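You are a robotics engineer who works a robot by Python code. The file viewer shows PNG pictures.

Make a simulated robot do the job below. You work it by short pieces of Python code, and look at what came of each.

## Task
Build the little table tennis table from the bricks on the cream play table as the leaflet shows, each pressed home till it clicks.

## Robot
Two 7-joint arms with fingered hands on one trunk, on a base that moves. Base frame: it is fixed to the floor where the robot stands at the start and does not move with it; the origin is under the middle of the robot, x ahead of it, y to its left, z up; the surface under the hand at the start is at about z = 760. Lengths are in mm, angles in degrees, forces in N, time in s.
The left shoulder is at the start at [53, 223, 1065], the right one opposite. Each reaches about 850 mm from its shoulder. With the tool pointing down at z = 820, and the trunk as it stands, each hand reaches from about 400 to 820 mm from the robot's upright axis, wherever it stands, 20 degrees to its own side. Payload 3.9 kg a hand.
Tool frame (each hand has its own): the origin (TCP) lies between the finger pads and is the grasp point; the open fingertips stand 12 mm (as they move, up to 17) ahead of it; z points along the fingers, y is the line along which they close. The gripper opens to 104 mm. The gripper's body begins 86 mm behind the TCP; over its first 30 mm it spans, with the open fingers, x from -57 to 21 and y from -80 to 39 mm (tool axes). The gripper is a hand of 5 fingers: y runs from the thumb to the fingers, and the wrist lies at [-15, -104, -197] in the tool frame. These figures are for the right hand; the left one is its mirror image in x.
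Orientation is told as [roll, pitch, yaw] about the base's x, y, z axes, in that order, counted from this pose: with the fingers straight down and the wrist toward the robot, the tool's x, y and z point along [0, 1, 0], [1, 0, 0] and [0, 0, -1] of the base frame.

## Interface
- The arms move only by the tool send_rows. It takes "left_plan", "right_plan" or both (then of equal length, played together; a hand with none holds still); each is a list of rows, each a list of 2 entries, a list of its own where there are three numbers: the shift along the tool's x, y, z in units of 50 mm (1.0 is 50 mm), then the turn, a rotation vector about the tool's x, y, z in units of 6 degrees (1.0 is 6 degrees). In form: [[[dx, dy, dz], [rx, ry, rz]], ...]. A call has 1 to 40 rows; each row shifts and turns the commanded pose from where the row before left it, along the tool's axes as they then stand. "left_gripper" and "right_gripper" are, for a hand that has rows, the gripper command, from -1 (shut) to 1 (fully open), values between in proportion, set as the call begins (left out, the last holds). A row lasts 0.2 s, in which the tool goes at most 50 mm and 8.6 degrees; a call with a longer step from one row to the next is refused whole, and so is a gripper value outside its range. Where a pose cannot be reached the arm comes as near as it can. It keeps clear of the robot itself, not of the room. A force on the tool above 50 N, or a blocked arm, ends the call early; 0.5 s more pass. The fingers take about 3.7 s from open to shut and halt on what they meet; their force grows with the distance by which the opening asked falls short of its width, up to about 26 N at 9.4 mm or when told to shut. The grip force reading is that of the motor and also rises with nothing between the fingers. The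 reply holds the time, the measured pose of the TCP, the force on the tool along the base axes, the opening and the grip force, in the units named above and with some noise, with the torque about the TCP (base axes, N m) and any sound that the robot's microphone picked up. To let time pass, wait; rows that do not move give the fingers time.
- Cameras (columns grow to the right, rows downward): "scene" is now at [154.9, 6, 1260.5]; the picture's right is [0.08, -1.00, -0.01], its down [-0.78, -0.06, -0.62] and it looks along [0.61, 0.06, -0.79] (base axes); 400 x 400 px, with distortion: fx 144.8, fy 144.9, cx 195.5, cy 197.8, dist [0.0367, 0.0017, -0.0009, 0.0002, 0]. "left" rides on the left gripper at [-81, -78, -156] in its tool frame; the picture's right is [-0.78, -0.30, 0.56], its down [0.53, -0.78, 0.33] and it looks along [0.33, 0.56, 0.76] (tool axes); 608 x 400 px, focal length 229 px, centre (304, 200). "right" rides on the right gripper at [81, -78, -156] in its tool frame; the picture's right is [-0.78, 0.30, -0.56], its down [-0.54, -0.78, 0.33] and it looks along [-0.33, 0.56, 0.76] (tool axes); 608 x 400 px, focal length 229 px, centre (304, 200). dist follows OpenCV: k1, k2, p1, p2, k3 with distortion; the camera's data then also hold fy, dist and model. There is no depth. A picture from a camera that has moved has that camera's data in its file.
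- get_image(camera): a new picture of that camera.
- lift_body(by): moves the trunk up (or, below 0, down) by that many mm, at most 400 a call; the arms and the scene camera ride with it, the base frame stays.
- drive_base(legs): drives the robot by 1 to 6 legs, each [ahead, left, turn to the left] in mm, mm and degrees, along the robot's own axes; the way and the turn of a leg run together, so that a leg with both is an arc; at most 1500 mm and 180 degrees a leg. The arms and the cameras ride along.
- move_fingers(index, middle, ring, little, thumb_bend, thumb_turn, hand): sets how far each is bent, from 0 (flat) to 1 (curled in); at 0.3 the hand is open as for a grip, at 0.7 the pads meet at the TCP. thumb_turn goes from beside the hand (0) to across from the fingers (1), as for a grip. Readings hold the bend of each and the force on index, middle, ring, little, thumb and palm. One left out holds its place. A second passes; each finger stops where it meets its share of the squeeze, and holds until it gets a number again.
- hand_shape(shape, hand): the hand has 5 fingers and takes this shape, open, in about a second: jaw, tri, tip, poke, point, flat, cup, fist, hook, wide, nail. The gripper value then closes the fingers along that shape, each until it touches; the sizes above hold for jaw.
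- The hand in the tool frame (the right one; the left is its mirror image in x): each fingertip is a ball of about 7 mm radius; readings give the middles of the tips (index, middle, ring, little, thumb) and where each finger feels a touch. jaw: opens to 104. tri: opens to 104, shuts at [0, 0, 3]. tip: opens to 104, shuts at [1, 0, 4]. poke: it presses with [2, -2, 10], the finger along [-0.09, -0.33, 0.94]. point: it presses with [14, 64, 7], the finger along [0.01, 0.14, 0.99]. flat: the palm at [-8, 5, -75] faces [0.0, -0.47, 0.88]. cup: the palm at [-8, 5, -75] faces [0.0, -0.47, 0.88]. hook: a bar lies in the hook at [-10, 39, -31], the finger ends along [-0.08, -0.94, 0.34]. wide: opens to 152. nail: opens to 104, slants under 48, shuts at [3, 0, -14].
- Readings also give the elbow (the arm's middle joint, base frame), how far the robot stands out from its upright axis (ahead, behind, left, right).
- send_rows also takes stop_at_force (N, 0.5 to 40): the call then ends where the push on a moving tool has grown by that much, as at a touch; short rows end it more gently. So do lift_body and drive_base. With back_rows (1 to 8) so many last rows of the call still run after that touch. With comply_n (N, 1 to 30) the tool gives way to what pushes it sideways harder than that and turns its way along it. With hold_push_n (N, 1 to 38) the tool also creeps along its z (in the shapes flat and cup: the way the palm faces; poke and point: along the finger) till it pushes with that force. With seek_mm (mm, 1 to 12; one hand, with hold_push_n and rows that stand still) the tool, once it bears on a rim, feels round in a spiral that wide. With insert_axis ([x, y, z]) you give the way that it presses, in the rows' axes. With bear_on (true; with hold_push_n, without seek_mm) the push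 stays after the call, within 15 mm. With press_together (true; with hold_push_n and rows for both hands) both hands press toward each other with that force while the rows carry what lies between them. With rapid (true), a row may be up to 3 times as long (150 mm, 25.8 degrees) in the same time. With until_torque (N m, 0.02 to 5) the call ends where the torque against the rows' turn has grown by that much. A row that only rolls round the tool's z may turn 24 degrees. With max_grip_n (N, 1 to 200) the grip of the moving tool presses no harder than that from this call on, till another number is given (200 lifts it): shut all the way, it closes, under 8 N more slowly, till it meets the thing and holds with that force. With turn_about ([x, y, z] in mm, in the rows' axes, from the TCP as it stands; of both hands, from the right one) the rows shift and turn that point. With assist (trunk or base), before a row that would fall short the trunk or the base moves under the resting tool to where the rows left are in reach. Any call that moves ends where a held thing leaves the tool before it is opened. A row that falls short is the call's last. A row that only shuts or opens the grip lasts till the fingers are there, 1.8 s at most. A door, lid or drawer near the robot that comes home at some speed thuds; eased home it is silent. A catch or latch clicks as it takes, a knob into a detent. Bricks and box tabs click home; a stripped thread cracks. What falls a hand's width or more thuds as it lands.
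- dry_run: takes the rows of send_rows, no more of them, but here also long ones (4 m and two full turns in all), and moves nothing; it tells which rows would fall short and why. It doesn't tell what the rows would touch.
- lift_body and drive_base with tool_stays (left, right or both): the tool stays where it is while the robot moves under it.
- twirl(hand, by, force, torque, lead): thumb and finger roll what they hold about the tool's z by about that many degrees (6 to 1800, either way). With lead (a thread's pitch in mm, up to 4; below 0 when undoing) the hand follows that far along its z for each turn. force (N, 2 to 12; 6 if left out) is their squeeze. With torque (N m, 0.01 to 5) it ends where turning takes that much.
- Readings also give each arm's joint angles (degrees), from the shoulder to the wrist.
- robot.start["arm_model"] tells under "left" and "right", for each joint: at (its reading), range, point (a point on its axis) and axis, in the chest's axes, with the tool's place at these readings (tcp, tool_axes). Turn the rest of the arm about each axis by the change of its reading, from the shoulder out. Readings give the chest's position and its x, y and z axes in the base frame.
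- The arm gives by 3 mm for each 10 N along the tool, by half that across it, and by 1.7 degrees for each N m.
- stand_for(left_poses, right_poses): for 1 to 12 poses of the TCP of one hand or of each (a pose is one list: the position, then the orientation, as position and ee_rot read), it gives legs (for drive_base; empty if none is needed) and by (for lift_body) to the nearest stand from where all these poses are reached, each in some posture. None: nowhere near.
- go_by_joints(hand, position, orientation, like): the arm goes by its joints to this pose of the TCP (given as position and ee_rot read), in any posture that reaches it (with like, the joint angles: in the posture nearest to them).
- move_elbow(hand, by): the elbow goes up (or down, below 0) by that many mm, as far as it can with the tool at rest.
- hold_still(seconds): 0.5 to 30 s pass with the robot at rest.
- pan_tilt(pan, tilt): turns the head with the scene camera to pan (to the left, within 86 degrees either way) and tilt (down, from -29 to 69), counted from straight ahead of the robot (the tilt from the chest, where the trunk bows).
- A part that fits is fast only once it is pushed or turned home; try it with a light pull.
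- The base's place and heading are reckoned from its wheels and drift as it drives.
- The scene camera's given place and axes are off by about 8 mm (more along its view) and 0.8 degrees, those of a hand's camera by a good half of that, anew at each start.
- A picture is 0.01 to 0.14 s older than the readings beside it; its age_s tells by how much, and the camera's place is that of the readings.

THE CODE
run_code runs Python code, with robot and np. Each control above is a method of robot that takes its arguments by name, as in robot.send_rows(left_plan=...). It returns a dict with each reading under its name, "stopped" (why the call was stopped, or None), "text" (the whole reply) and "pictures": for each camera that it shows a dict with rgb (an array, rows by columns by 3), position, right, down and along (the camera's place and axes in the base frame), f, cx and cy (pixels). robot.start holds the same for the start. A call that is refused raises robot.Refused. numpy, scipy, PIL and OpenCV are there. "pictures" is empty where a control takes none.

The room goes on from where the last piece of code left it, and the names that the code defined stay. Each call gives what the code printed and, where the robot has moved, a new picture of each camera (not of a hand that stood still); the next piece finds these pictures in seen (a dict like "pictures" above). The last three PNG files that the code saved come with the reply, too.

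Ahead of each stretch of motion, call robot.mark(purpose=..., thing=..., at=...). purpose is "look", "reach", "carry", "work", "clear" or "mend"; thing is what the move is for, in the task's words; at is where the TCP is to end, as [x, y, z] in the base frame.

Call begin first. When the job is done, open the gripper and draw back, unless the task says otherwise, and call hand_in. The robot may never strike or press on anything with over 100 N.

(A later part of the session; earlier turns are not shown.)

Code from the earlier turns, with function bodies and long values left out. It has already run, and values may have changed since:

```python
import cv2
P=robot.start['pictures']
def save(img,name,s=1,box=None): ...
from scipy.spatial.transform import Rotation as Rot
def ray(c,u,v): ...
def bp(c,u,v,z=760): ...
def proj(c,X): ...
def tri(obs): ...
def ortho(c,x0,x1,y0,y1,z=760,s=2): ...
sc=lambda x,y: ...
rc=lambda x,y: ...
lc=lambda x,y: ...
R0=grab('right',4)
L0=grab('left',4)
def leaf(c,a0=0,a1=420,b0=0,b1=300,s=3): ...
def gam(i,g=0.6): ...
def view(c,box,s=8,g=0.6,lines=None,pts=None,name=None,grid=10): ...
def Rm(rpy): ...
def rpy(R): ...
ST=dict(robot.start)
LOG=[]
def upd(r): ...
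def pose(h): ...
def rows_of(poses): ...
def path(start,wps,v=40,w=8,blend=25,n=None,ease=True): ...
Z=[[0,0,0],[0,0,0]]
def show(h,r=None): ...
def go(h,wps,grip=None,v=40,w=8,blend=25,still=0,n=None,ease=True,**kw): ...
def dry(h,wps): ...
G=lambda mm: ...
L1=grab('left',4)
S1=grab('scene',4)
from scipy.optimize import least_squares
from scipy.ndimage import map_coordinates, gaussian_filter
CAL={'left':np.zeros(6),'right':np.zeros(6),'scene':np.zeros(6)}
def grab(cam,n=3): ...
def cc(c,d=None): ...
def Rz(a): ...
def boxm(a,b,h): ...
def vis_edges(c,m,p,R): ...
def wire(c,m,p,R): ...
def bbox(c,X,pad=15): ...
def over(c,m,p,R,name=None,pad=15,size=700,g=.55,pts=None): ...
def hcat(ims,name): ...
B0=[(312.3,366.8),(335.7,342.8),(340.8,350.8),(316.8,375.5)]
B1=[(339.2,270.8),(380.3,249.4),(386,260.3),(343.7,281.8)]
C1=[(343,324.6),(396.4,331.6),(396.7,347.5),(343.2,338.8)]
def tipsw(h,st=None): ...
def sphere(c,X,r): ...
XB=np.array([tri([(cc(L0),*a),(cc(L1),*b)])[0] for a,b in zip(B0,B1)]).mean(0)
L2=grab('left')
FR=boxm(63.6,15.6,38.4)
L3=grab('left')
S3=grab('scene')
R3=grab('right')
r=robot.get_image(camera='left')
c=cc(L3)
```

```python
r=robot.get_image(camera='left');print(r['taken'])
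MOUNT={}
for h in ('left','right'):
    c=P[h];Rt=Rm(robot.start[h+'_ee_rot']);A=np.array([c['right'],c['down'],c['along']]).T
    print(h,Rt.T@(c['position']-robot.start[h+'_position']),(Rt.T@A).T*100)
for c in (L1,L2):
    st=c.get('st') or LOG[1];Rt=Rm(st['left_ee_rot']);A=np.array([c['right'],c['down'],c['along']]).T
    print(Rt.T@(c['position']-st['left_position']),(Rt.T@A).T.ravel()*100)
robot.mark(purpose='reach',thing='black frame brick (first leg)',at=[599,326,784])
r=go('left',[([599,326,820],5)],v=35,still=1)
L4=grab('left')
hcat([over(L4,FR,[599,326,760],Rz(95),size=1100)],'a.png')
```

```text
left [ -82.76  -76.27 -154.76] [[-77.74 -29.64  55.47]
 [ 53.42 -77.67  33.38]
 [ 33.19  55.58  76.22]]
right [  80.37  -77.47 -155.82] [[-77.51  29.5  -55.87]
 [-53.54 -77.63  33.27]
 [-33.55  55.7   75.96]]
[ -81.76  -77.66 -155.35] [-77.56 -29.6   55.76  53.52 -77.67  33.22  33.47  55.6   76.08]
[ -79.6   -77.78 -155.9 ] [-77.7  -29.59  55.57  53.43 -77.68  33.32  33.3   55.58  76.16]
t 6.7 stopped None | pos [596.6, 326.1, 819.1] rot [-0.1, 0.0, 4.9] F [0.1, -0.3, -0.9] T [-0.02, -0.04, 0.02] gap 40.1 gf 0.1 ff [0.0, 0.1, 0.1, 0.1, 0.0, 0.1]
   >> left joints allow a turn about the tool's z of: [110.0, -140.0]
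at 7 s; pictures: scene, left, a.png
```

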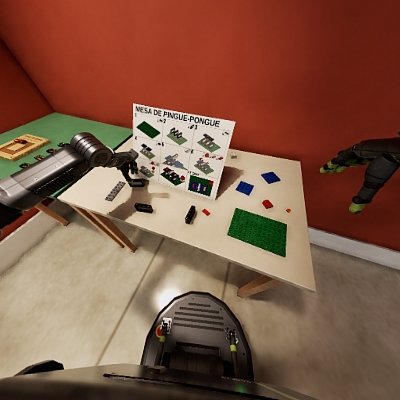

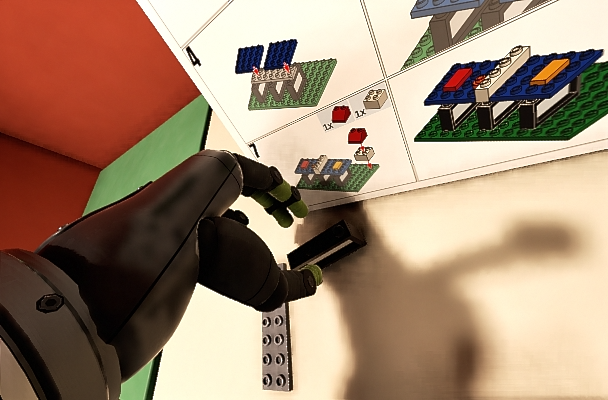

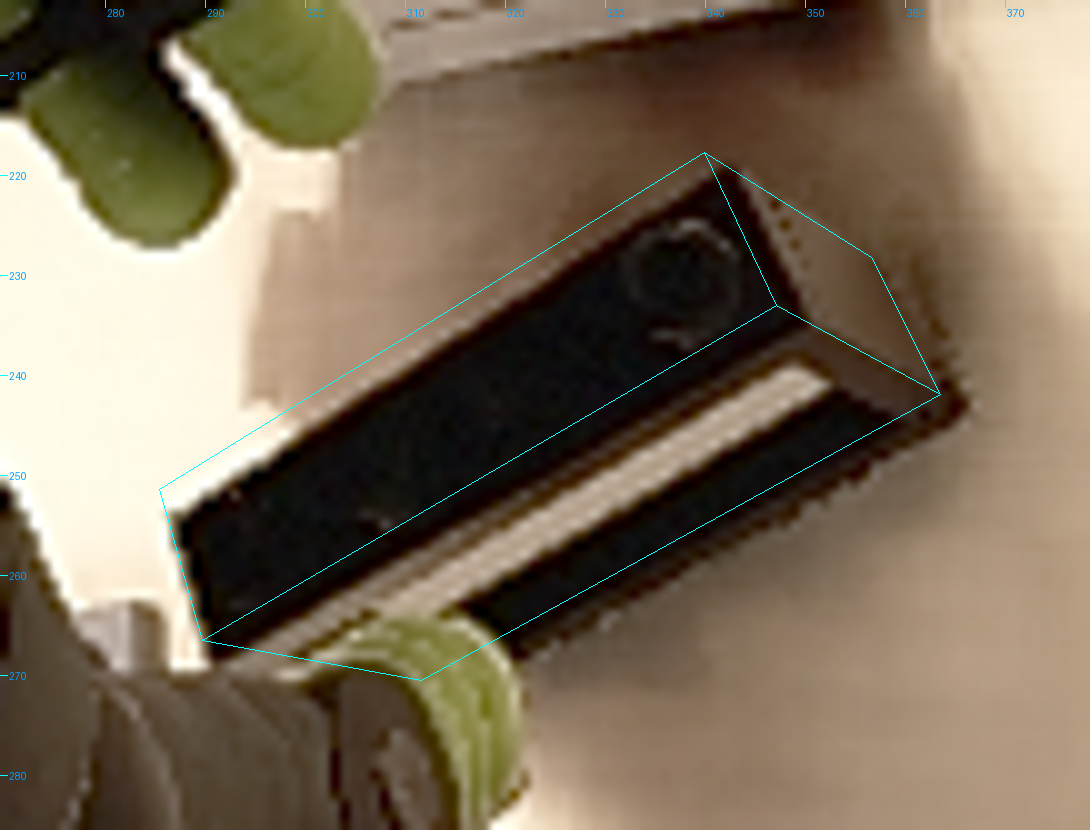

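```python
CA=np.array(robot.start['chest axes']).T
for h in ('left','right'):
    am=robot.start['arm_model'][h];Rt=CA@np.array(am['tool_axes']).T;pt=CA@am['tcp']+robot.start['chest position']
    c=P[h];A=np.array([c['right'],c['down'],c['along']]).T
    print(h,pt,Rt.T@(c['position']-pt),(Rt.T@A).T.ravel()*100)
def on(A):
    U,_,Vt=np.linalg.svd(A);return U@Vt
Ml=on(np.array([[-.776,-.296,.5569],[.5349,-.7768,.3324],[.3342,.5558,.7612]]).T)
Mr=on(np.array([[-.776,.296,-.5569],[-.5349,-.7768,.3324],[-.3342,.5558,.7612]]).T)
MOUNT={'left':(np.array([-80.8,-77.7,-155.8]),Ml),'right':(np.array([80.8,-77.7,-155.8]),Mr)}
def tool(c):
    t,M=MOUNT[c['h']];Rt=on(np.array([c['right'],c['down'],c['along']]).T)@M.T
    return c['position']-Rt@t,Rt
for c in (L0,L1,L3,L4,R0,R3): p,R=tool(c);print(p,rpy(R))
def pose(h): return tool(grab(h,1))
view(L4,(250,295,310,400),9,g=.7,name='a.png');view(L4,(270,180,330,300),9,g=.7,name='b.png')
```

```text
left [ 622.37   77.01 1066.67] [ -83.84  -75.24 -154.03] [-77.53 -29.77  55.7   53.56 -77.73  33.02  33.47  55.43  76.21]
right [ 409.59 -290.82 1007.74] [  78.89  -76.21 -154.81] [-77.62  29.63 -55.65 -53.47 -77.71  33.2  -33.41  55.53  76.15]
[ 624.53   74.09 1064.81] [ 0.04  0.11 -0.02]
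[542.15 240.42 942.93] [-0.16 -0.11 18.79]
[539.6  241.51 827.57] [-0.09 -0.   19.31]
[596.81 326.51 820.22] [-0.06  0.07  4.86]
[ 410.98 -292.7  1006.69] [ 0.    0.01 -0.01]
[ 410.81 -291.48 1005.29] [0.12 0.18 0.08]
at 7 s; pictures: a.png, b.png
```

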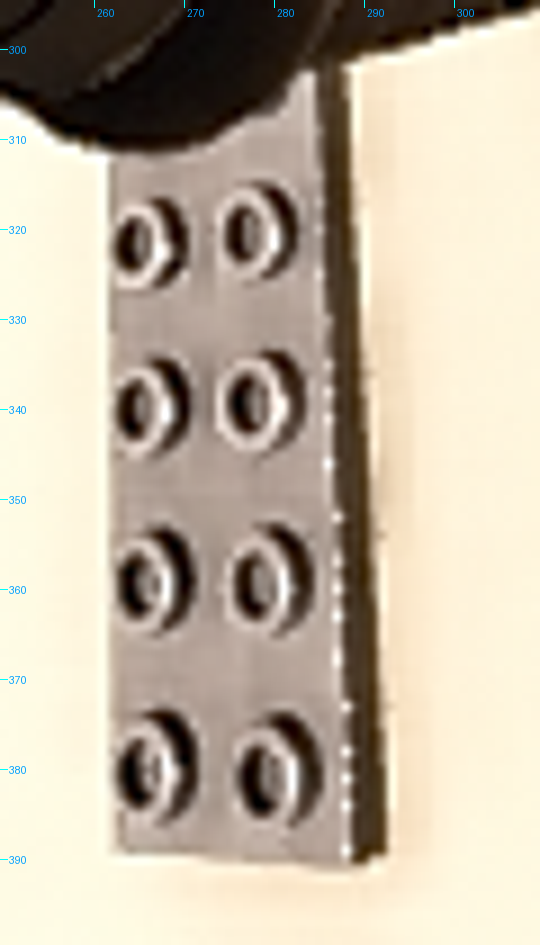

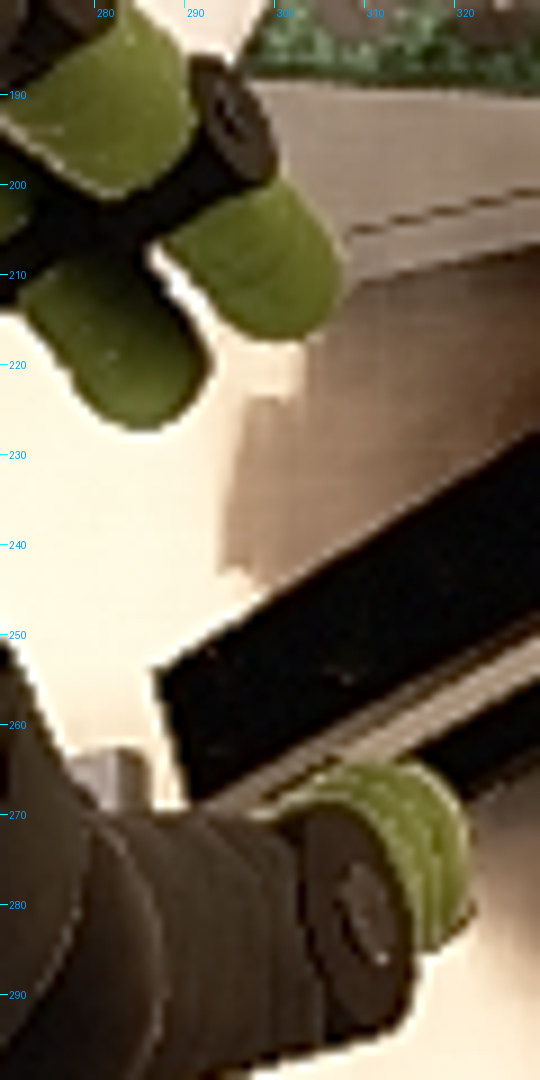

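```python
L0['st']=robot.start;R0['st']=robot.start;L1['st']=LOG[1]
def pose(h): return np.array(ST[h+'_position'],float),Rm(ST[h+'_ee_rot'])
def fromst(c):
    h=c['h']
    if h=='scene': return c
    o=dict(c);t,M=MOUNT[h];Rt=Rm(c['st'][h+'_ee_rot']);o['position']=np.array(c['st'][h+'_position'])+Rt@t;o['right'],o['down'],o['along']=(Rt@M).T
    o['given']=c.get('given') or {k:c[k] for k in('position','right','down','along','h')}
    return o
PL=boxm(111.6,31.6,6.4)
OBJ={'B':[FR,[539,243,109]],'C':[FR,[458,247,84.7]],'B2':[FR,[597,324,95]],'P':[PL,[560,415,-8]]}
# vertex ids: 4(-,-) 5(+,-) 6(+,+) 7(-,+) on top, 0..3 below
PTS=[('L0','B',5,B0[0]),('L0','B',4,B0[1]),('L0','B',7,B0[2]),('L0','B',6,B0[3]),('L0','B',0,(344,340.2)),('L0','B',3,(349.8,347.3)),
('L1','B',5,B1[0]),('L1','B',4,B1[1]),('L1','B',7,B1[2]),('L1','B',6,B1[3]),('L1','B',3,(394.3,264)),
('L1','C',5,C1[0]),('L1','C',4,C1[1]),('L1','C',7,C1[2]),('L1','C',6,C1[3]),('L1','C',3,(405.6,343)),('L1','C',0,(404.7,328.3)),
('L3','C',5,(284.7,329.6)),('L3','C',4,(355.2,343.2)),('L3','C',7,(355.5,368.8)),('L3','C',6,(283.4,350.6)),('L3','C',3,(373.3,358)),('L3','C',0,(372,336.2)),
('L4','B2',5,(286.3,254)),('L4','B2',4,(342.4,218.6)),('L4','B2',7,(350,234.2)),('L4','B2',3,(366.7,243.5)),('L4','B2',6,(290.6,268.8)),
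('L0','P',6,(260.4,341.4)),('L0','P',1,(272.4,339.4)),('L1','P',6,(276.5,238.7)),('L1','P',1,(291,238.6)),('L4','P',7,(262,389.2)),('L4','P',4,(288.3,390.7)),('L4','P',0,(292.5,389.2)),('L4','P',1,(286,262.7))]
TIPS=[('L1',0,(297.9,205.8)),('L1',1,(282.8,215.8)),('L4',0,(300.3,209.8)),('L4',1,(285.3,219.8)),('L3',0,(300.1,209.8)),('L3',1,(285.3,219.8)),('L4',4,(312.3,273.5)),('L1',4,(313.8,279.5))]
def ba0(conv):
    caps={k:conv(globals()[k]) for k in('L0','L1','L3','L4')};names=list(OBJ)
    def f(x):
        C={k:cc(c,x[:6]) for k,c in caps.items()};res=[]
        for k,o,i,uv in PTS:
            q=x[7+3*names.index(o):][:3];res+=list(proj(C[k],Rz(q[2])@OBJ[o][0][0][i]+[q[0],q[1],x[6]])-uv)
        for k,i,uv in TIPS:
            res+=list((proj(cc(fromst(caps[k]),x[:6]),tipsw('left',caps[k]['st'])[i])-uv)*.3)
        return np.r_[np.array(res)/.3,x[:3]/3,x[3:6]/.4]
    s=least_squares(f,np.r_[CAL['left'],760,np.concatenate([OBJ[n][1] for n in names])])
    print(s.x,np.sqrt(np.mean(s.fun[:2*len(PTS)]**2))*.3);return s
s=ba0(lambda c:c);s=ba0(fromst);print(s.fun[2*len(PTS):])
```

```text
[  7.12   0.63   1.42  -0.24  -0.63  -0.52 762.31 538.79 242.26 109.9  461.64 244.16  85.23 595.37 322.4   96.13 552.62 409.17  -8.92] 0.3955745972170323
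[  4.75   2.69   5.27   0.21  -0.03  -0.77 757.98 540.68 244.23 109.8  463.32 246.07  84.96 597.03 323.73  96.24 554.9  409.41  -8.79] 0.366443734309445
[ 1.1  -0.51  0.82 -0.71  1.47  0.19 -0.65 -0.25  1.65  0.14 -0.65 -0.25 -1.09  1.16 -0.63 -0.42  1.58  0.9   1.76  0.52 -0.08 -1.92]
at 7 s; pictures: none, as the robot has not moved
```

```python
CAL['left']=np.array([5.5,2.0,3.8,0.06,-0.23,-0.68])
_grab2=grab
def grab(cam,n=3): return fromst(_grab2(cam,n))
for k in ('L0','L1','L3','L4','R0','R3'): globals()[k]=fromst(globals()[k])
def grip(h,val,rows=1,**kw):
    r=upd(robot.send_rows(**{h+'_plan':[Z]*rows,h+'_gripper':val},**kw));show(h,r);print('   tips',[r[h+'_fingertips'][i] for i in (0,1,4)]);return r
r=go('left',[([596.7,323.5,783.5],6.2)],v=20)
r=grip('left',-1,max_grip_n=15)
L5=grab('left')
over(L5,FR,[596.7,323.5,759],Rz(96.2),name='a.png',size=1000,pad=30)
```

```text
t 7.7 stopped None | pos [598.7, 323.1, 783.2] rot [-0.1, 0.2, 6.0] F [-0.4, 0.5, -0.5] T [0.03, -0.04, -0.01] gap 40.1 gf 0.1 ff [0.1, 0.0, 0.1, 0.0, 0.0, 0.0]
   >> left joints allow a turn about the tool's z of: [110.0, -140.0]
t 10.3 stopped None | pos [598.3, 323.3, 783.5] rot [0.0, 0.2, 6.1] F [1.0, -0.6, 0.2] T [-0.02, 0.01, -0.02] gap 0.0 gf 14.8 ff [8.8, 6.6, 0.0, 0.1, 15.2, 0.0]
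   >> left joints allow a turn about the tool's z of: [110.0, -140.0]
   tips [[-8.4, 2.5, 3.9], [8.8, 3.1, 3.3], [1.7, -10.9, 1.8]]
at 10 s; pictures: scene, left, a.png
```

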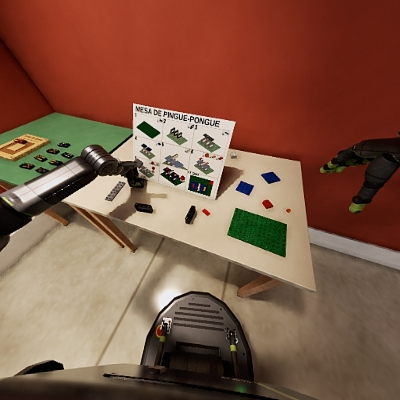

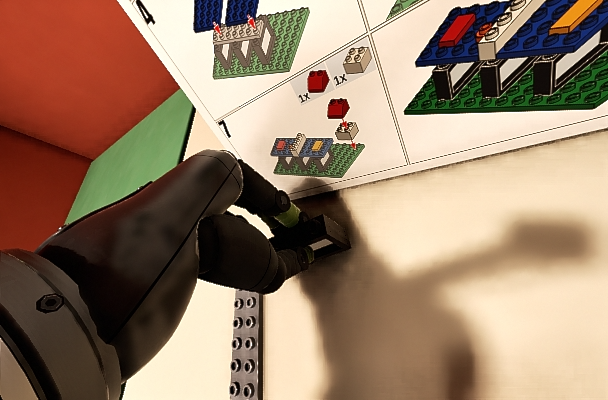

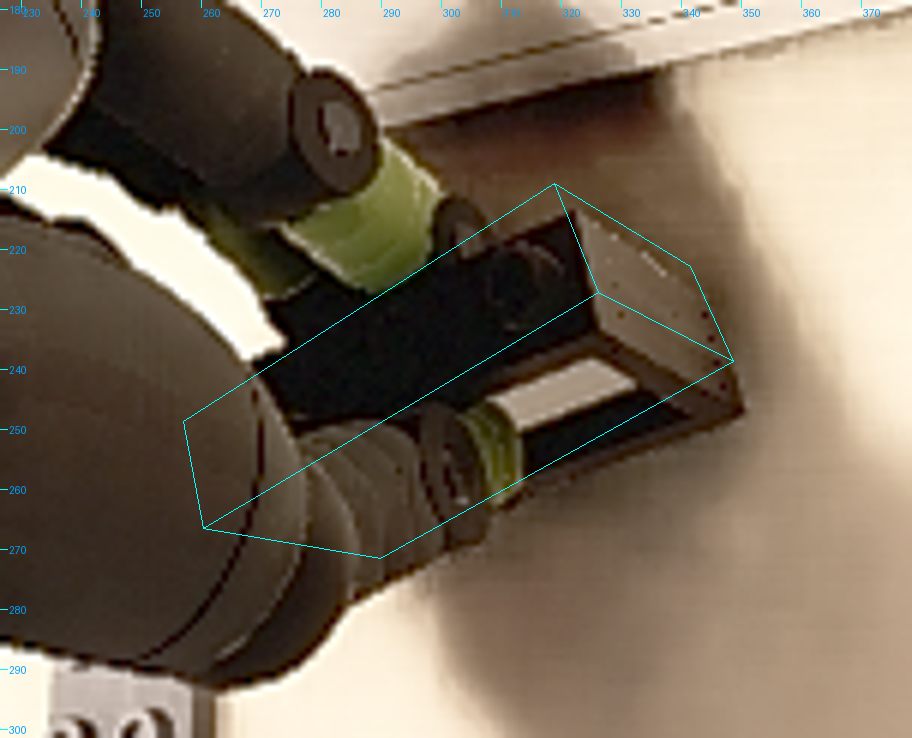

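```python
def edge_pts(c,m,p,R,rng=3,sil=True,step=1.5,mask=None,thr=8,trim=1.5,feat=None,only=None):
    # returns list of (edge, uv, silhouette flag)
    c=cc(c);img=c.get('_g')
    img=np.sqrt(np.clip(c['rgb'],0,255)/255.)*255 if feat is None else feat(c['rgb'])[...,None]
    W=m[0]@R.T+p;out=[];H,Wd=img.shape[:2]
    for e,s in vis_edges(c,m,np.asarray(p,float),R):
        if sil and not s: continue
        if only is not None and tuple(sorted(e)) not in only: continue
        a,b=proj(c,W[list(e)]);Ln=np.linalg.norm(b-a)
        if Ln<2*trim+1 or Ln>2000: continue
        d=(b-a)/Ln;nrm=np.array([-d[1],d[0]]);ts=np.arange(-rng-1,rng+1.01,.25)
        for t in np.arange(trim,Ln-trim,step):
            q=a+d*t
            if not(rng+2<q[0]<Wd-rng-3 and rng+2<q[1]<H-rng-3): continue
            if mask is not None and mask[int(round(q[1])),int(round(q[0]))]: continue
            X=q+ts[:,None]*nrm
            pr=np.mean([np.stack([map_coordinates(img[...,k],[X[:,1]+o*d[1],X[:,0]+o*d[0]],order=1) for k in range(img.shape[2])],-1) for o in(-.7,0,.7)],0)
            g=np.linalg.norm(pr[6:]-pr[:-6],axis=1)/1.5;tt=ts[3:-3];i=np.argmax(g*np.exp(-(tt/(1.5*rng))**2))
            while 0<i<len(g)-1 and max(g[i-1],g[i+1])>g[i]: i+=1 if g[i+1]>g[i-1] else -1
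            if g[i]<thr or i in(0,len(g)-1): continue
            lo,hi=max(i-3,0),min(i+4,len(g));w_=np.clip(g[lo:hi]-.6*g[i],0,None)
            out.append((e,q+nrm*(tt[lo:hi]@w_/w_.sum()),s))
    if not out: return np.zeros((0,2),int),np.zeros((0,2)),np.zeros(0)
    return np.array([o[0] for o in out]),np.array([o[1] for o in out]),np.array([o[2] for o in out],float)
def edge_res(c,m,p,R,ep,bias=0):
    E,uv,s=ep;U=proj(c,m[0]@R.T+p);a,b=U[E[:,0]],U[E[:,1]];d=(b-a)/np.linalg.norm(b-a,axis=1)[:,None]
    return (uv-a)[:,0]*-d[:,1]+(uv-a)[:,1]*d[:,0]-bias*s
def fit(cs,m,p,R,sig=(10,10,0.01,0.01,0.01,10),rngs=(4,2.5,1.5),masks=None,pts=(),verbose=True,**kw):
    if isinstance(cs,dict): cs=[cs];masks=[masks]
    masks=masks or [None]*len(cs);p=np.array(p,float);sig=np.r_[sig,.3];x=np.zeros(7);C=[cc(c) for c in cs]
    pr=lambda x:(p+x[:3]*sig[:3],Rot.from_rotvec(np.radians(x[3:6]*sig[3:6])).as_matrix()@R)
    pres=lambda x:np.concatenate([proj(C[k],pr(x)[1]@(m[0][i] if np.isscalar(i) else np.array(i))+pr(x)[0])-uv for k,i,uv in pts])/.4 if len(pts) else np.zeros(0)
    if len(pts): s=least_squares(lambda x:np.r_[pres(x),x],x);x=s.x
    eps=[]
    for rg in rngs:
        eps=[edge_pts(c,m,*pr(x),rng=rg,mask=k,**kw) for c,k in zip(cs,masks)]
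        def f(x):
            e=np.concatenate([edge_res(c,m,*pr(x),ep,x[6]*sig[6]) for c,ep in zip(C,eps)]);sc_=rg/4
            return np.r_[np.sign(e)*sc_*np.sqrt(np.log1p((e/sc_)**2))/.5,pres(x),x]
        s=least_squares(f,x);x=s.x
    q,Q=pr(x);sd=np.sqrt(np.diag(np.linalg.inv(s.jac.T@s.jac)))*sig
    e=np.concatenate([edge_res(c,m,q,Q,ep,x[6]*sig[6]) for c,ep in zip(C,eps)]) if eps else pres(x)*.4
    if verbose: print('fit',q,Rot.from_matrix(Q).as_euler('xyz',degrees=True),'sd',sd[:6],'n',len(e),'med %.2f bias %.2f'%(np.median(abs(e)),x[6]*sig[6]))
    fit.eps=eps
    return q,Q
def studs(nx,ny,h,p,R,r=4.8,hs=3.4):
    t=np.linspace(0,2*np.pi,17);o=[]
    for i in range(nx):
        for j in range(ny):
            o.append(np.stack([(i-(nx-1)/2)*16+r*np.cos(t),(j-(ny-1)/2)*16+r*np.sin(t),0*t+h+hs],-1)@R.T+p)
    return o
yawof=lambda R:np.degrees(np.arctan2(R[1,0],R[0,0]))
BP=boxm(191.6,127.6,6.4)
pb,Rb=fit(R3,BP,[416,-188,759],Rz(-108.5),sig=(10,10,10,1,1,5),rngs=(5,3,1.5))
c=cc(R3);w=wire(c,BP,pb,Rb);view(c,bbox(c,w),5,lines=w+studs(12,8,6.4,pb,Rb),name='a.png')
cell=lambda i,j,h=0:pb+Rb@np.array([(i-5.5)*16,(j-3.5)*16,6.4+h])
print(cell(8,2.5))
pf,Rf=fit(L5,FR,[594,323.5,759],Rz(90),sig=(10,10,2,5,5,10),rngs=(),pts=[(0,4,(322.3,213.4)),(0,7,(326,233)),(0,3,(350.8,247)),(0,0,(346,228.5))])
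over(L5,FR,pf,Rf,name='b.png')
```

```text
fit [ 418.41 -186.24  750.95] [  -0.81    1.08 -108.18] sd [0.33 0.14 1.73 0.36 0.39 0.06] n 299 med 0.09 bias 0.00
[ 390.78 -219.39  756.82]
fit [594.53 322.34 759.86] [ 3.55  1.06 87.14] sd [0.91 0.58 1.62 0.51 0.53 1.18] n 8 med 0.17 bias 0.00
at 10 s; pictures: a.png, b.png
```

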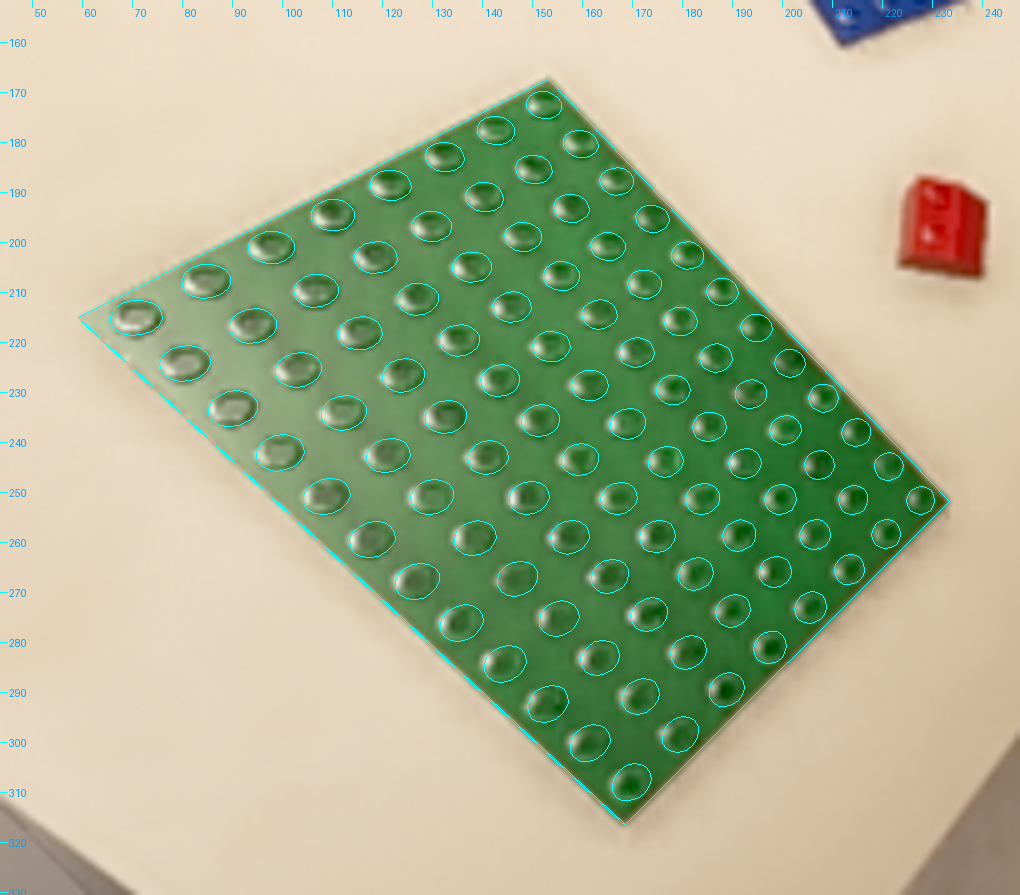

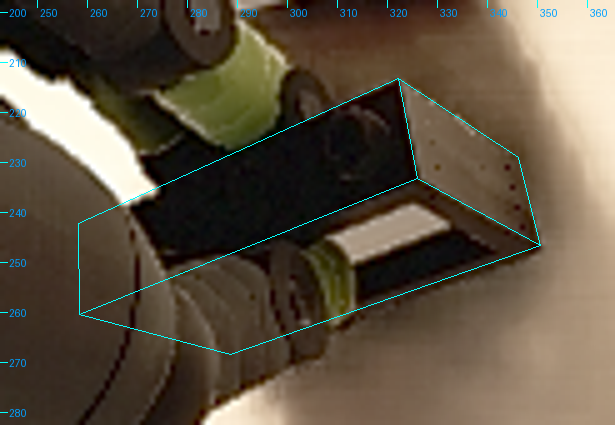

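```python
robot.mark(purpose='carry',thing='black frame brick (first leg)',at=[391,-220,790])
r=go('left',[([592,320,850],6),([470,20,870],-60),([392,-215,840],-99.3)],v=45,blend=40,still=1)
L6=grab('left');R6=grab('right');print(r['left_fingertips'])
def inhand(c,p,R):
    t,T=tool(c);return T.T@(p-t),T.T@R
def held(c,ih):
    t,T=tool(c) if isinstance(c,dict) else c;return t+T@ih[0],T@ih[1]
ih=inhand(L5,pf,Rf)
hcat([over(L6,FR,*held(L6,ih)),over(R6,FR,*held(L6,ih))],'a.png')
c=cc(L6);w=wire(c,BP,pb+[0,0,8],Rz(-108.2));view(c,bbox(c,w),5,lines=w,name='b.png')
```

```text
t 15.2 stopped None | pos [391.7, -212.4, 839.2] rot [0.1, 0.0, -99.1] F [0.7, 0.7, 0.1] T [0.03, 0.01, 0.02] gap 0.0 gf 14.3 ff [10.0, 5.6, 0.1, 0.0, 15.4, 0.0]
   >> left joints allow a turn about the tool's z of: [60.0, -110.0]
[[-6.8, 3.1, 3.5], [8.8, 3.1, 3.3], [25.2, -5.3, -64.6], [36.9, -5.0, -71.4], [0.5, -9.6, 3.0]]
at 15 s; pictures: scene, left, a.png, b.png
```

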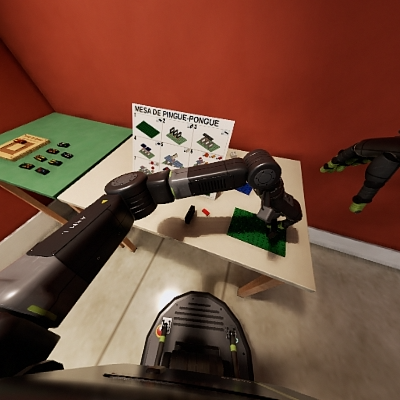

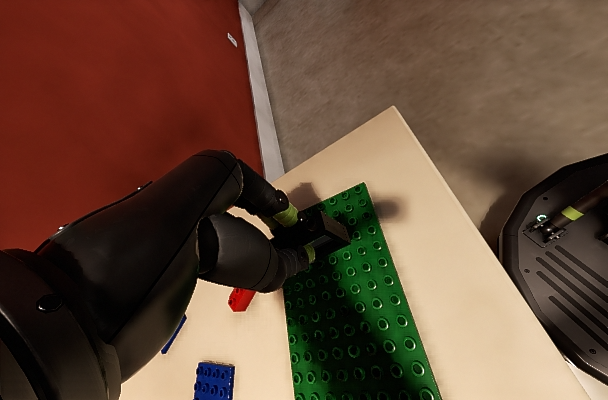

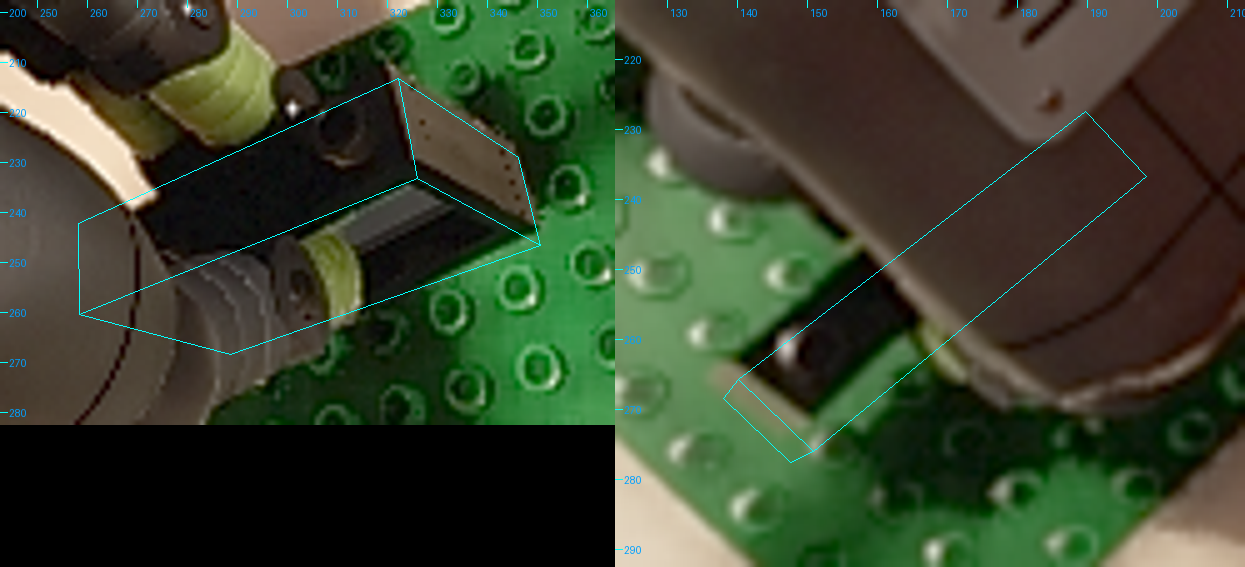

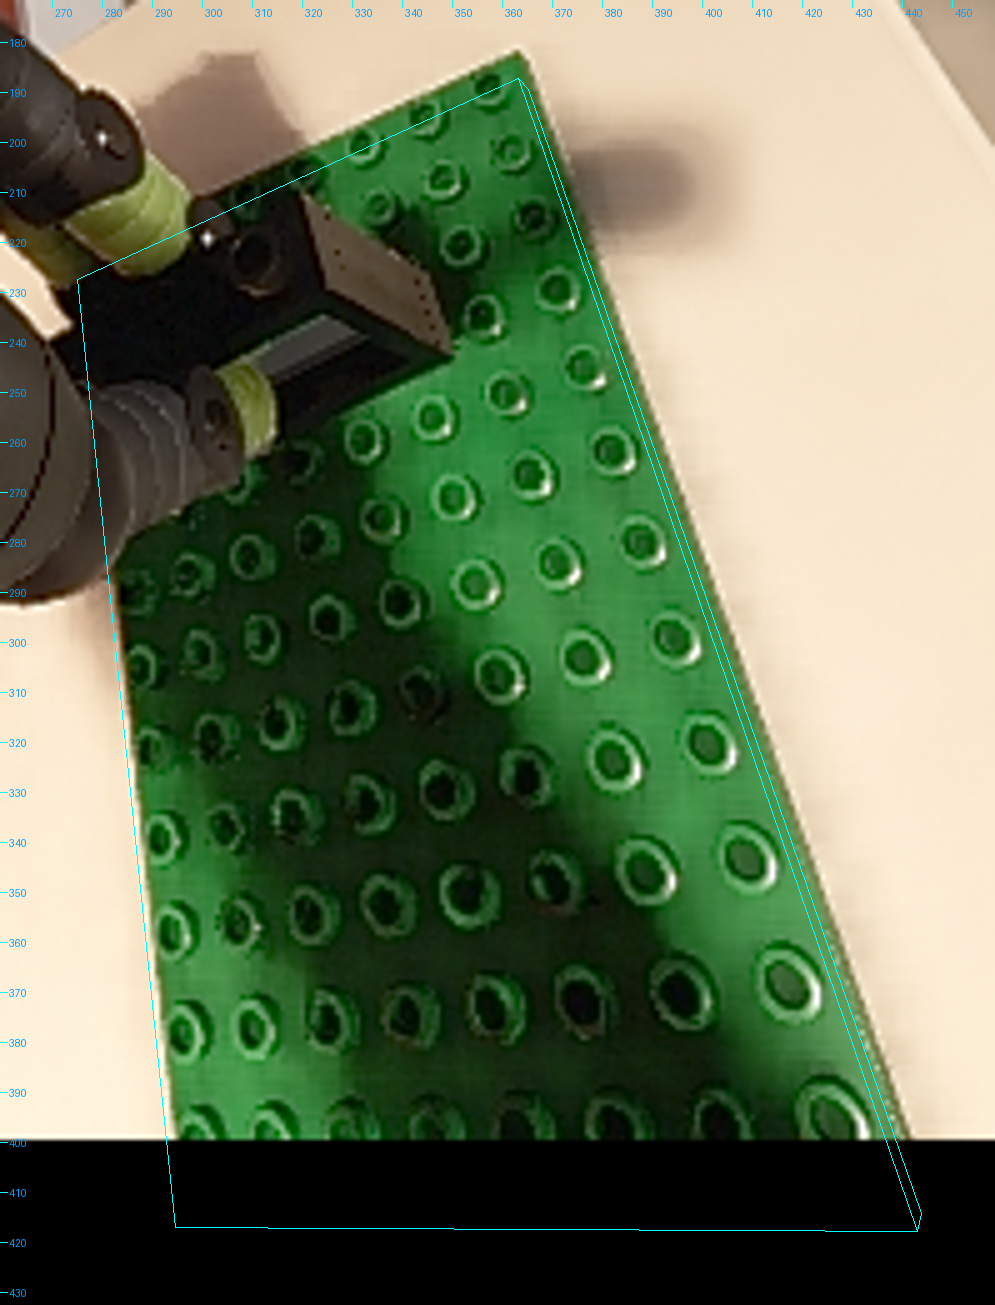

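```python
def pmask(polys,shape=(400,608)):
    m=np.zeros(shape,np.uint8)
    for p in polys: cv2.fillPoly(m,[np.array(p,np.int32)],1)
    return m
rect=lambda a,b,c,d:[(a,b),(c,b),(c,d),(a,d)]
m6=pmask([rect(0,0,322,285)])
p6,Q6=fit(L6,BP,[414,-188,758],Rz(-108.2),sig=(10,10,10,1,1,5),rngs=(5,3,1.5),masks=m6)
p6b,Q6b=fit(L6,BP,p6,Rz(yawof(Q6)),sig=(10,10,10,.01,.01,5),rngs=(3,1.5),masks=m6)
c=cc(L6);w=wire(c,BP,p6,Q6);view(c,(275,175,445,400),6,lines=w+studs(12,8,6.4,p6,Q6),name='b.png')
view(L6,(265,195,365,275),12,g=.4,name='a.png')
view(R6,(125,235,180,285),16,g=.45,name='c.png')
```

```text
fit [ 414.51 -191.73  759.07] [   0.16    0.03 -108.04] sd [0.37 1.2  1.64 0.34 0.63 0.1 ] n 251 med 0.08 bias -0.01
fit [ 414.49 -191.44  759.41] [   0.      0.   -108.05] sd [0.36 0.38 1.01 0.01 0.01 0.05] n 251 med 0.08 bias -0.02
at 15 s; pictures: b.png, a.png, c.png
```

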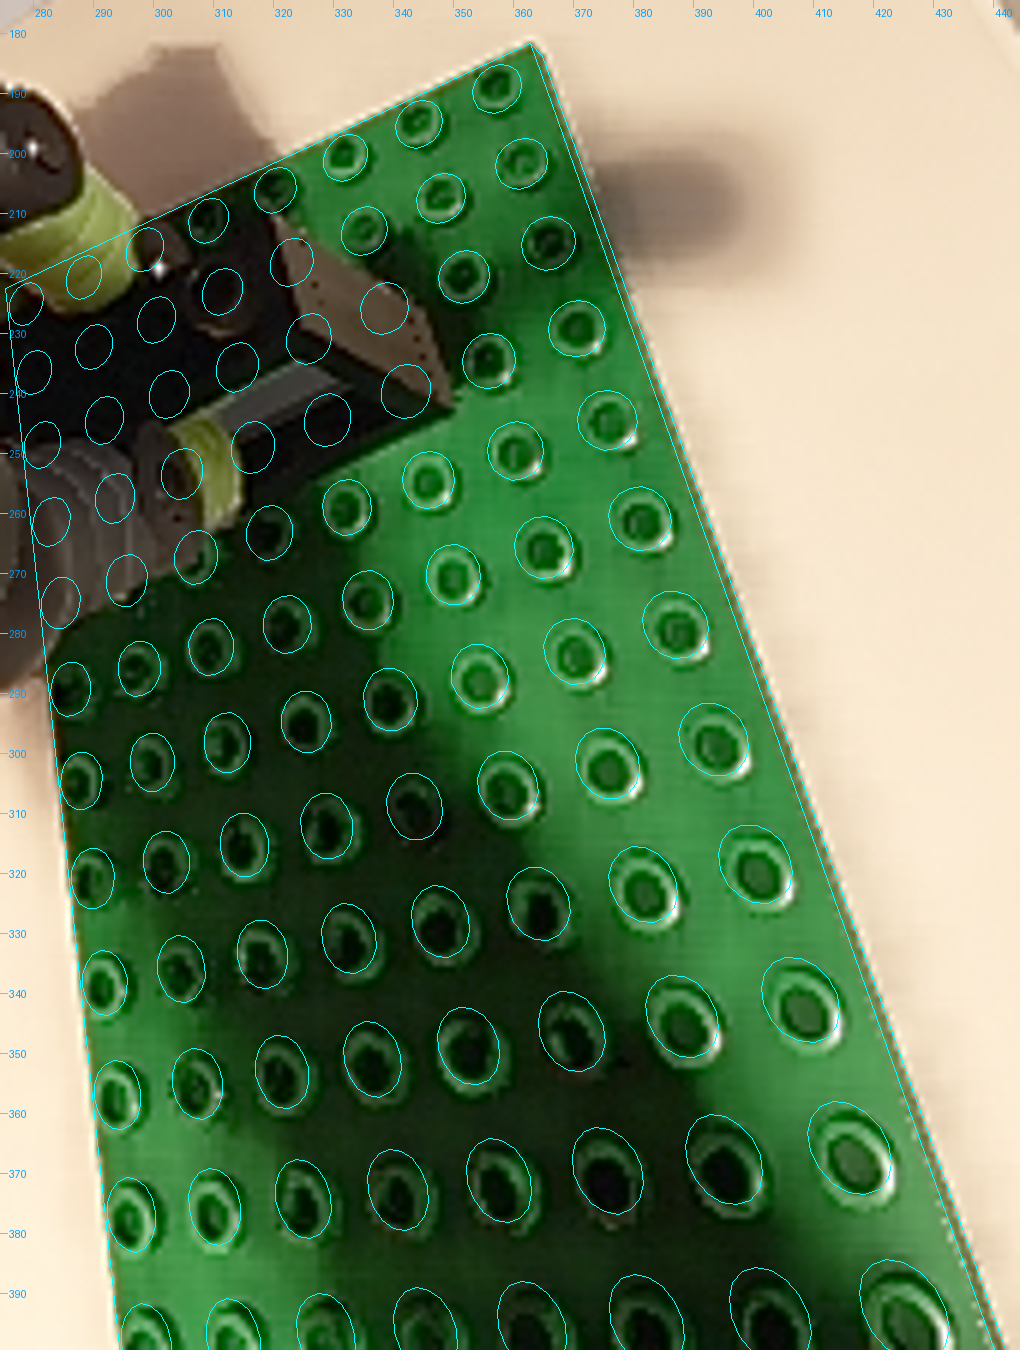

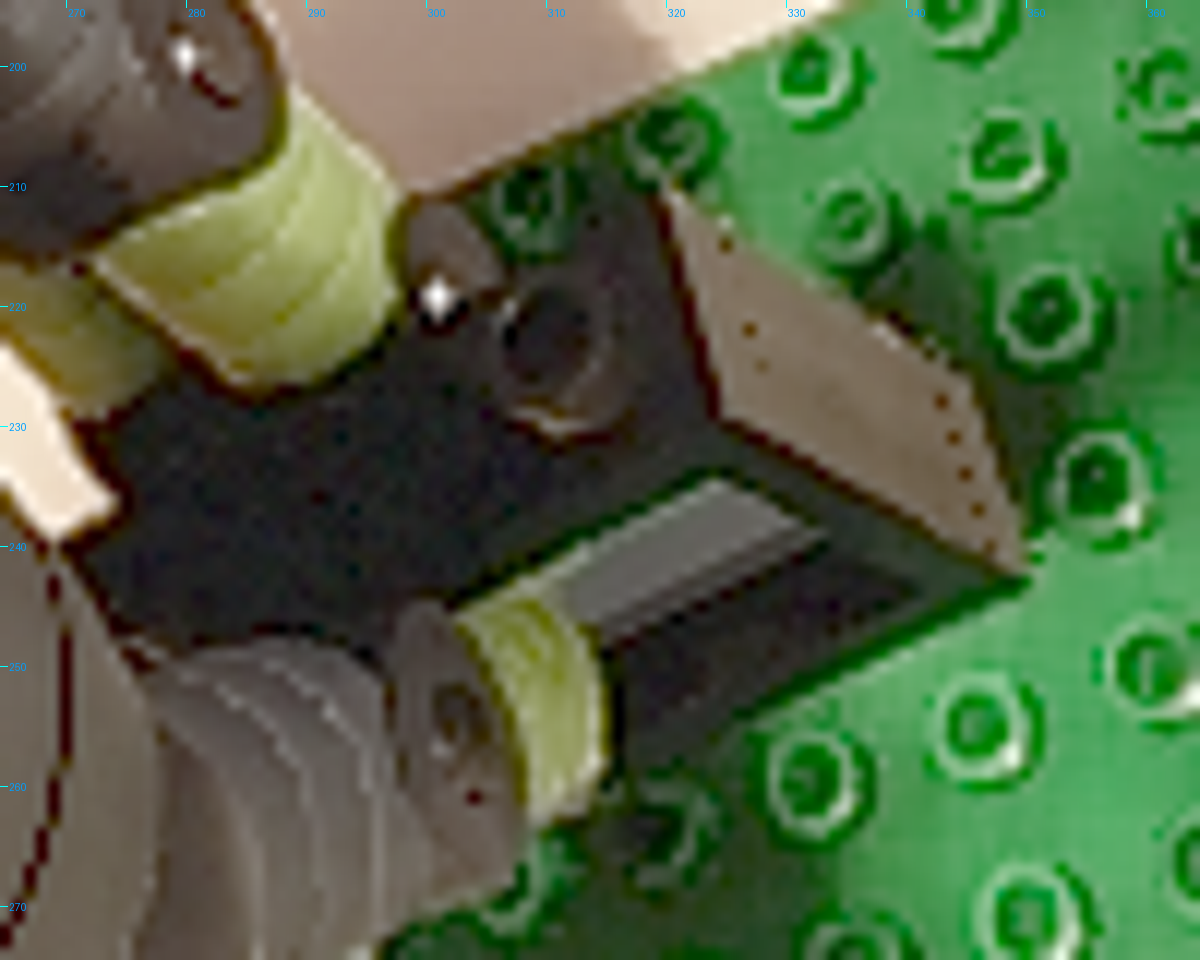

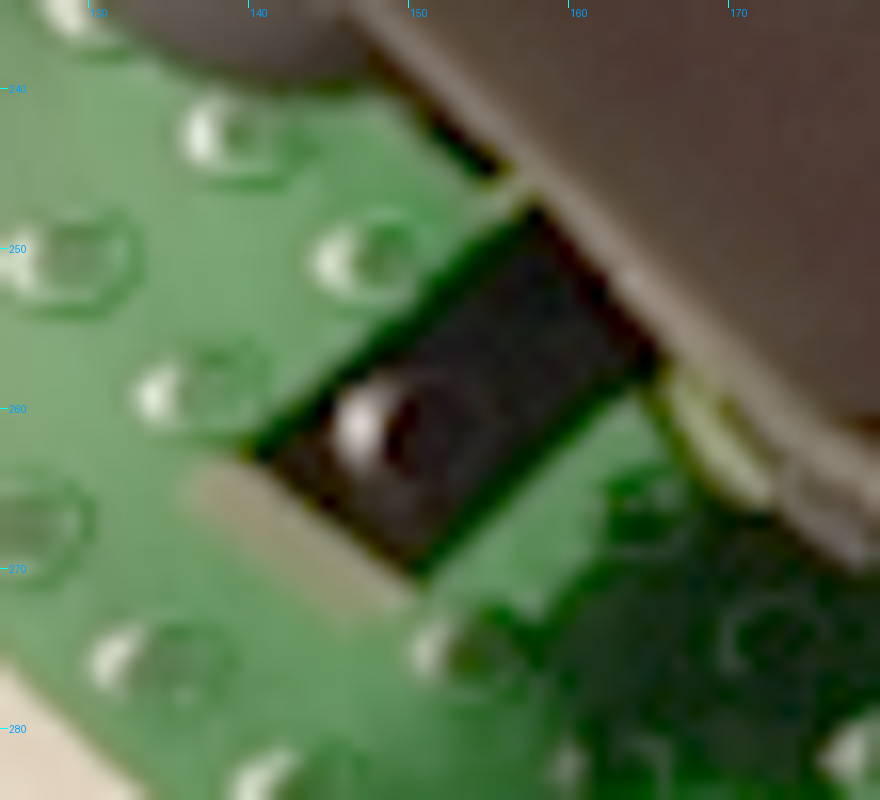

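```python
def stud_pts(c,loc,p,R,rng=1.5,mask=None,thr=.08):
    c=cc(c);img=np.log(np.clip(c['rgb'],0,255).max(-1)+12.);t=np.linspace(0,2*np.pi,24,endpoint=False);o=[]
    g=np.arange(-rng,rng+.01,.125);OX,OY=np.meshgrid(g,g);O=np.stack([OX.ravel(),OY.ravel()],-1)
    for X in loc:
        uv=proj(c,R@X+p)
        if not(10<uv[0]<img.shape[1]-10 and 10<uv[1]<img.shape[0]-10): continue
        if mask is not None and mask[int(uv[1]),int(uv[0])]: continue
        def ring(r):
            U=proj(c,(X+np.stack([r*np.cos(t),r*np.sin(t),0*t],-1))@R.T+p)[None]+O[:,None]
            return map_coordinates(img,[U[...,1],U[...,0]],order=1)
        sc_=np.tanh((ring(3.95)-.5*ring(2.5)-.5*ring(5.4))/.4).mean(1)*.4;i=np.argmax(sc_)
        if sc_[i]>thr and abs(O[i]).max()<rng-.01: o.append((X,uv+O[i],sc_[i]))
    return o
def sloc(nx,ny,h): return [np.array([(i-(nx-1)/2)*16,(j-(ny-1)/2)*16,h]) for i in range(nx) for j in range(ny)]
m6=pmask([rect(0,0,322,275),[(318,205),(347,222),(353,245),(318,262)]])
sp=stud_pts(L6,sloc(12,8,9.8),p6,Q6,rng=2,mask=m6);print(len(sp))
ps,Qs=fit(L6,BP,p6,Q6,sig=(10,10,10,1,1,5),rngs=(),pts=[(0,X,uv) for X,uv,s in sp])
ps,Qs=fit(L6,BP,p6,Rz(-108),sig=(10,10,10,.01,.01,5),rngs=(),pts=[(0,X,uv) for X,uv,s in sp])
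ep=edge_pts(L6,BP,ps,Qs,mask=pmask([rect(0,0,322,285)]));e=edge_res(cc(L6),BP,ps,Qs,ep)
for k in set(map(tuple,ep[0])): print(k,np.median(e[(ep[0]==k).all(1)]))
p0,R0_=held(L6,ih)
mf=1-pmask([[(318,207),(348,222),(354,244),(326,258),(320,232)]])
pf,Rf=fit(L6,FR,p0,R0_,sig=(5,5,2,5,5,10),rngs=(1.5,1),sil=False,masks=mf,only={(4,7),(3,7),(0,3),(0,4),(2,3)},pts=[(0,4,(319.6,209.6)),(0,7,(324.6,228.6)),(0,3,(350.6,242.8)),(0,0,(344.8,225.6))])
over(L6,FR,pf,Rf,name='a.png',size=1100,g=.4);ih=inhand(L6,pf,Rf);print(ih[0])
```

```text
50
fit [ 414.05 -190.43  761.35] [  -0.19   -0.48 -108.24] sd [0.13 0.1  0.24 0.26 0.21 0.08] n 100 med 0.11 bias 0.00
fit [ 414.11 -190.44  761.2 ] [  -0.     -0.   -108.09] sd [0.1  0.07 0.22 0.01 0.01 0.06] n 100 med 0.15 bias 0.00
(np.int64(0), np.int64(1)) -0.36479545870407293
(np.int64(6), np.int64(7)) -0.559698539066555
(np.int64(5), np.int64(6)) -0.1987779241540628
fit [ 391.08 -207.41  817.26] [  4.25   1.65 -12.99] sd [0.37 0.68 1.46 0.48 0.27 0.42] n 76 med 0.10 bias 0.24
[-1.44 -4.83 21.94]
at 15 s; pictures: a.png
```

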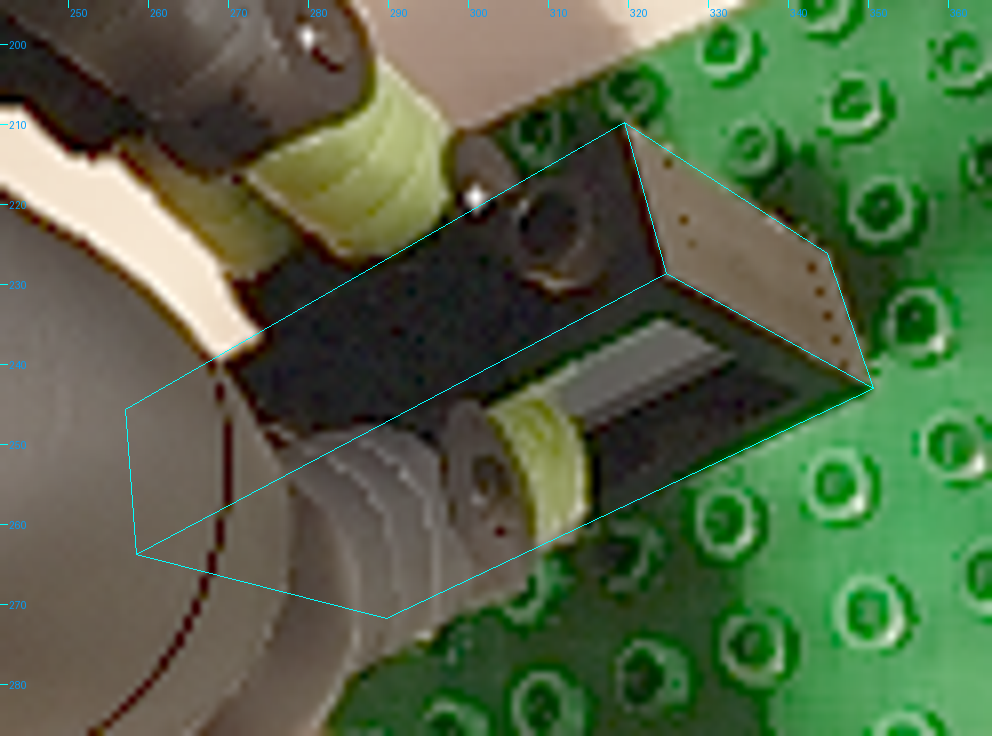

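```python
pb,Rb=np.array([414.2,-190.6,760.8]),Rz(-108.08)
def tool_for(ih,p,R):
    T=R@ih[1].T;return p-T@ih[0],T
Rleg=Rb@Rz(90)
t,T=tool_for(ih,cell(8,2.5,3.4+5),Rleg);print(t,rpy(T))
r=go('left',[(t,T)],v=20,still=2)
L7=grab('left');print(r['left_fingertips'])
HM={'left':pmask([[(0,150),(240,145),(290,190),(318,205),(350,222),(357,247),(322,268),(270,300),(130,400),(0,400)]])}
def fit_base(c,mask,sig=(5,5,3,.15,.15,1),rng=2.5,extra=None,name=None):
    p,R=pb,Rb
    for rg in (rng,1.25):
        sp=stud_pts(c,sloc(12,8,9.8),p,R,rng=rg,mask=mask)
        for it in range(3):
            p1,R1=fit(c,BP,pb,Rb,sig=sig,rngs=(),pts=[(0,X,uv) for X,uv,s in sp],verbose=False)
            e=np.array([np.linalg.norm(proj(cc(c),R1@X+p1)-uv) for X,uv,s in sp]);sp=[a for a,b in zip(sp,e) if b<max(.45,2*np.median(e))]
        p,R=p1,R1
    print('base',p,Rot.from_matrix(R).as_euler('xyz',degrees=True),'n',len(sp),'med %.2f'%np.median(e));c['sp']=sp
    return p,R
p7,Q7=fit_base(L7,cv2.dilate(HM['left'],np.ones((9,9))))
pf,Rf=fit(L7,FR,*held(L7,ih),sig=(2,2,1,3,3,3),rngs=(2.5,1.5,1),sil=False,masks=mf,only={(4,7),(3,7),(0,3),(0,4),(2,3)})
def rel(p,R,pB,RB_,i,j,h=0,yaw=0):
    d=RB_.T@(p-pB)-[(i-5.5)*16,(j-3.5)*16,6.4+h];a=Rot.from_matrix(RB_.T@R@Rz(-yaw)).as_euler('xyz',degrees=True);print('rel (u,v,h)',d,'ang',a);return d,a
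rel(pf,Rf,p7,Q7,8,2.5,yaw=90)
c=cc(L7);view(c,(265,185,400,300),8,g=.45,lines=wire(c,FR,pf,Rf)+studs(12,8,6.4,p7,Q7),name='a.png')
```

```text
[ 386.66 -226.93  797.87] [   1.46   -4.36 -104.18]
t 16.6 stopped None | pos [386.2, -228.9, 797.2] rot [1.2, -4.5, -104.1] F [0.2, 0.4, 0.1] T [0.0, -0.02, 0.0] gap 0.0 gf 15.4 ff [10.0, 5.9, 0.0, 0.0, 15.8, 0.1]
   >> left joints allow a turn about the tool's z of: [50.0, -110.0]
[[-6.8, 3.1, 3.5], [8.8, 3.1, 3.3], [25.2, -5.3, -64.6], [36.9, -5.0, -71.4], [0.3, -10.2, 2.2]]
base [ 414.09 -190.64  761.51] [  -0.01   -0.22 -108.3 ] n 34 med 0.27
fit [ 386.17 -225.38  774.94] [  0.03   0.33 -18.37] sd [0.37 0.61 0.94 0.79 0.36 0.64] n 68 med 0.10 bias 0.04
rel (u,v,h) [1.8  0.41 6.87] ang [-0.32  0.25 -0.07]
at 17 s; pictures: scene, left, a.png
```

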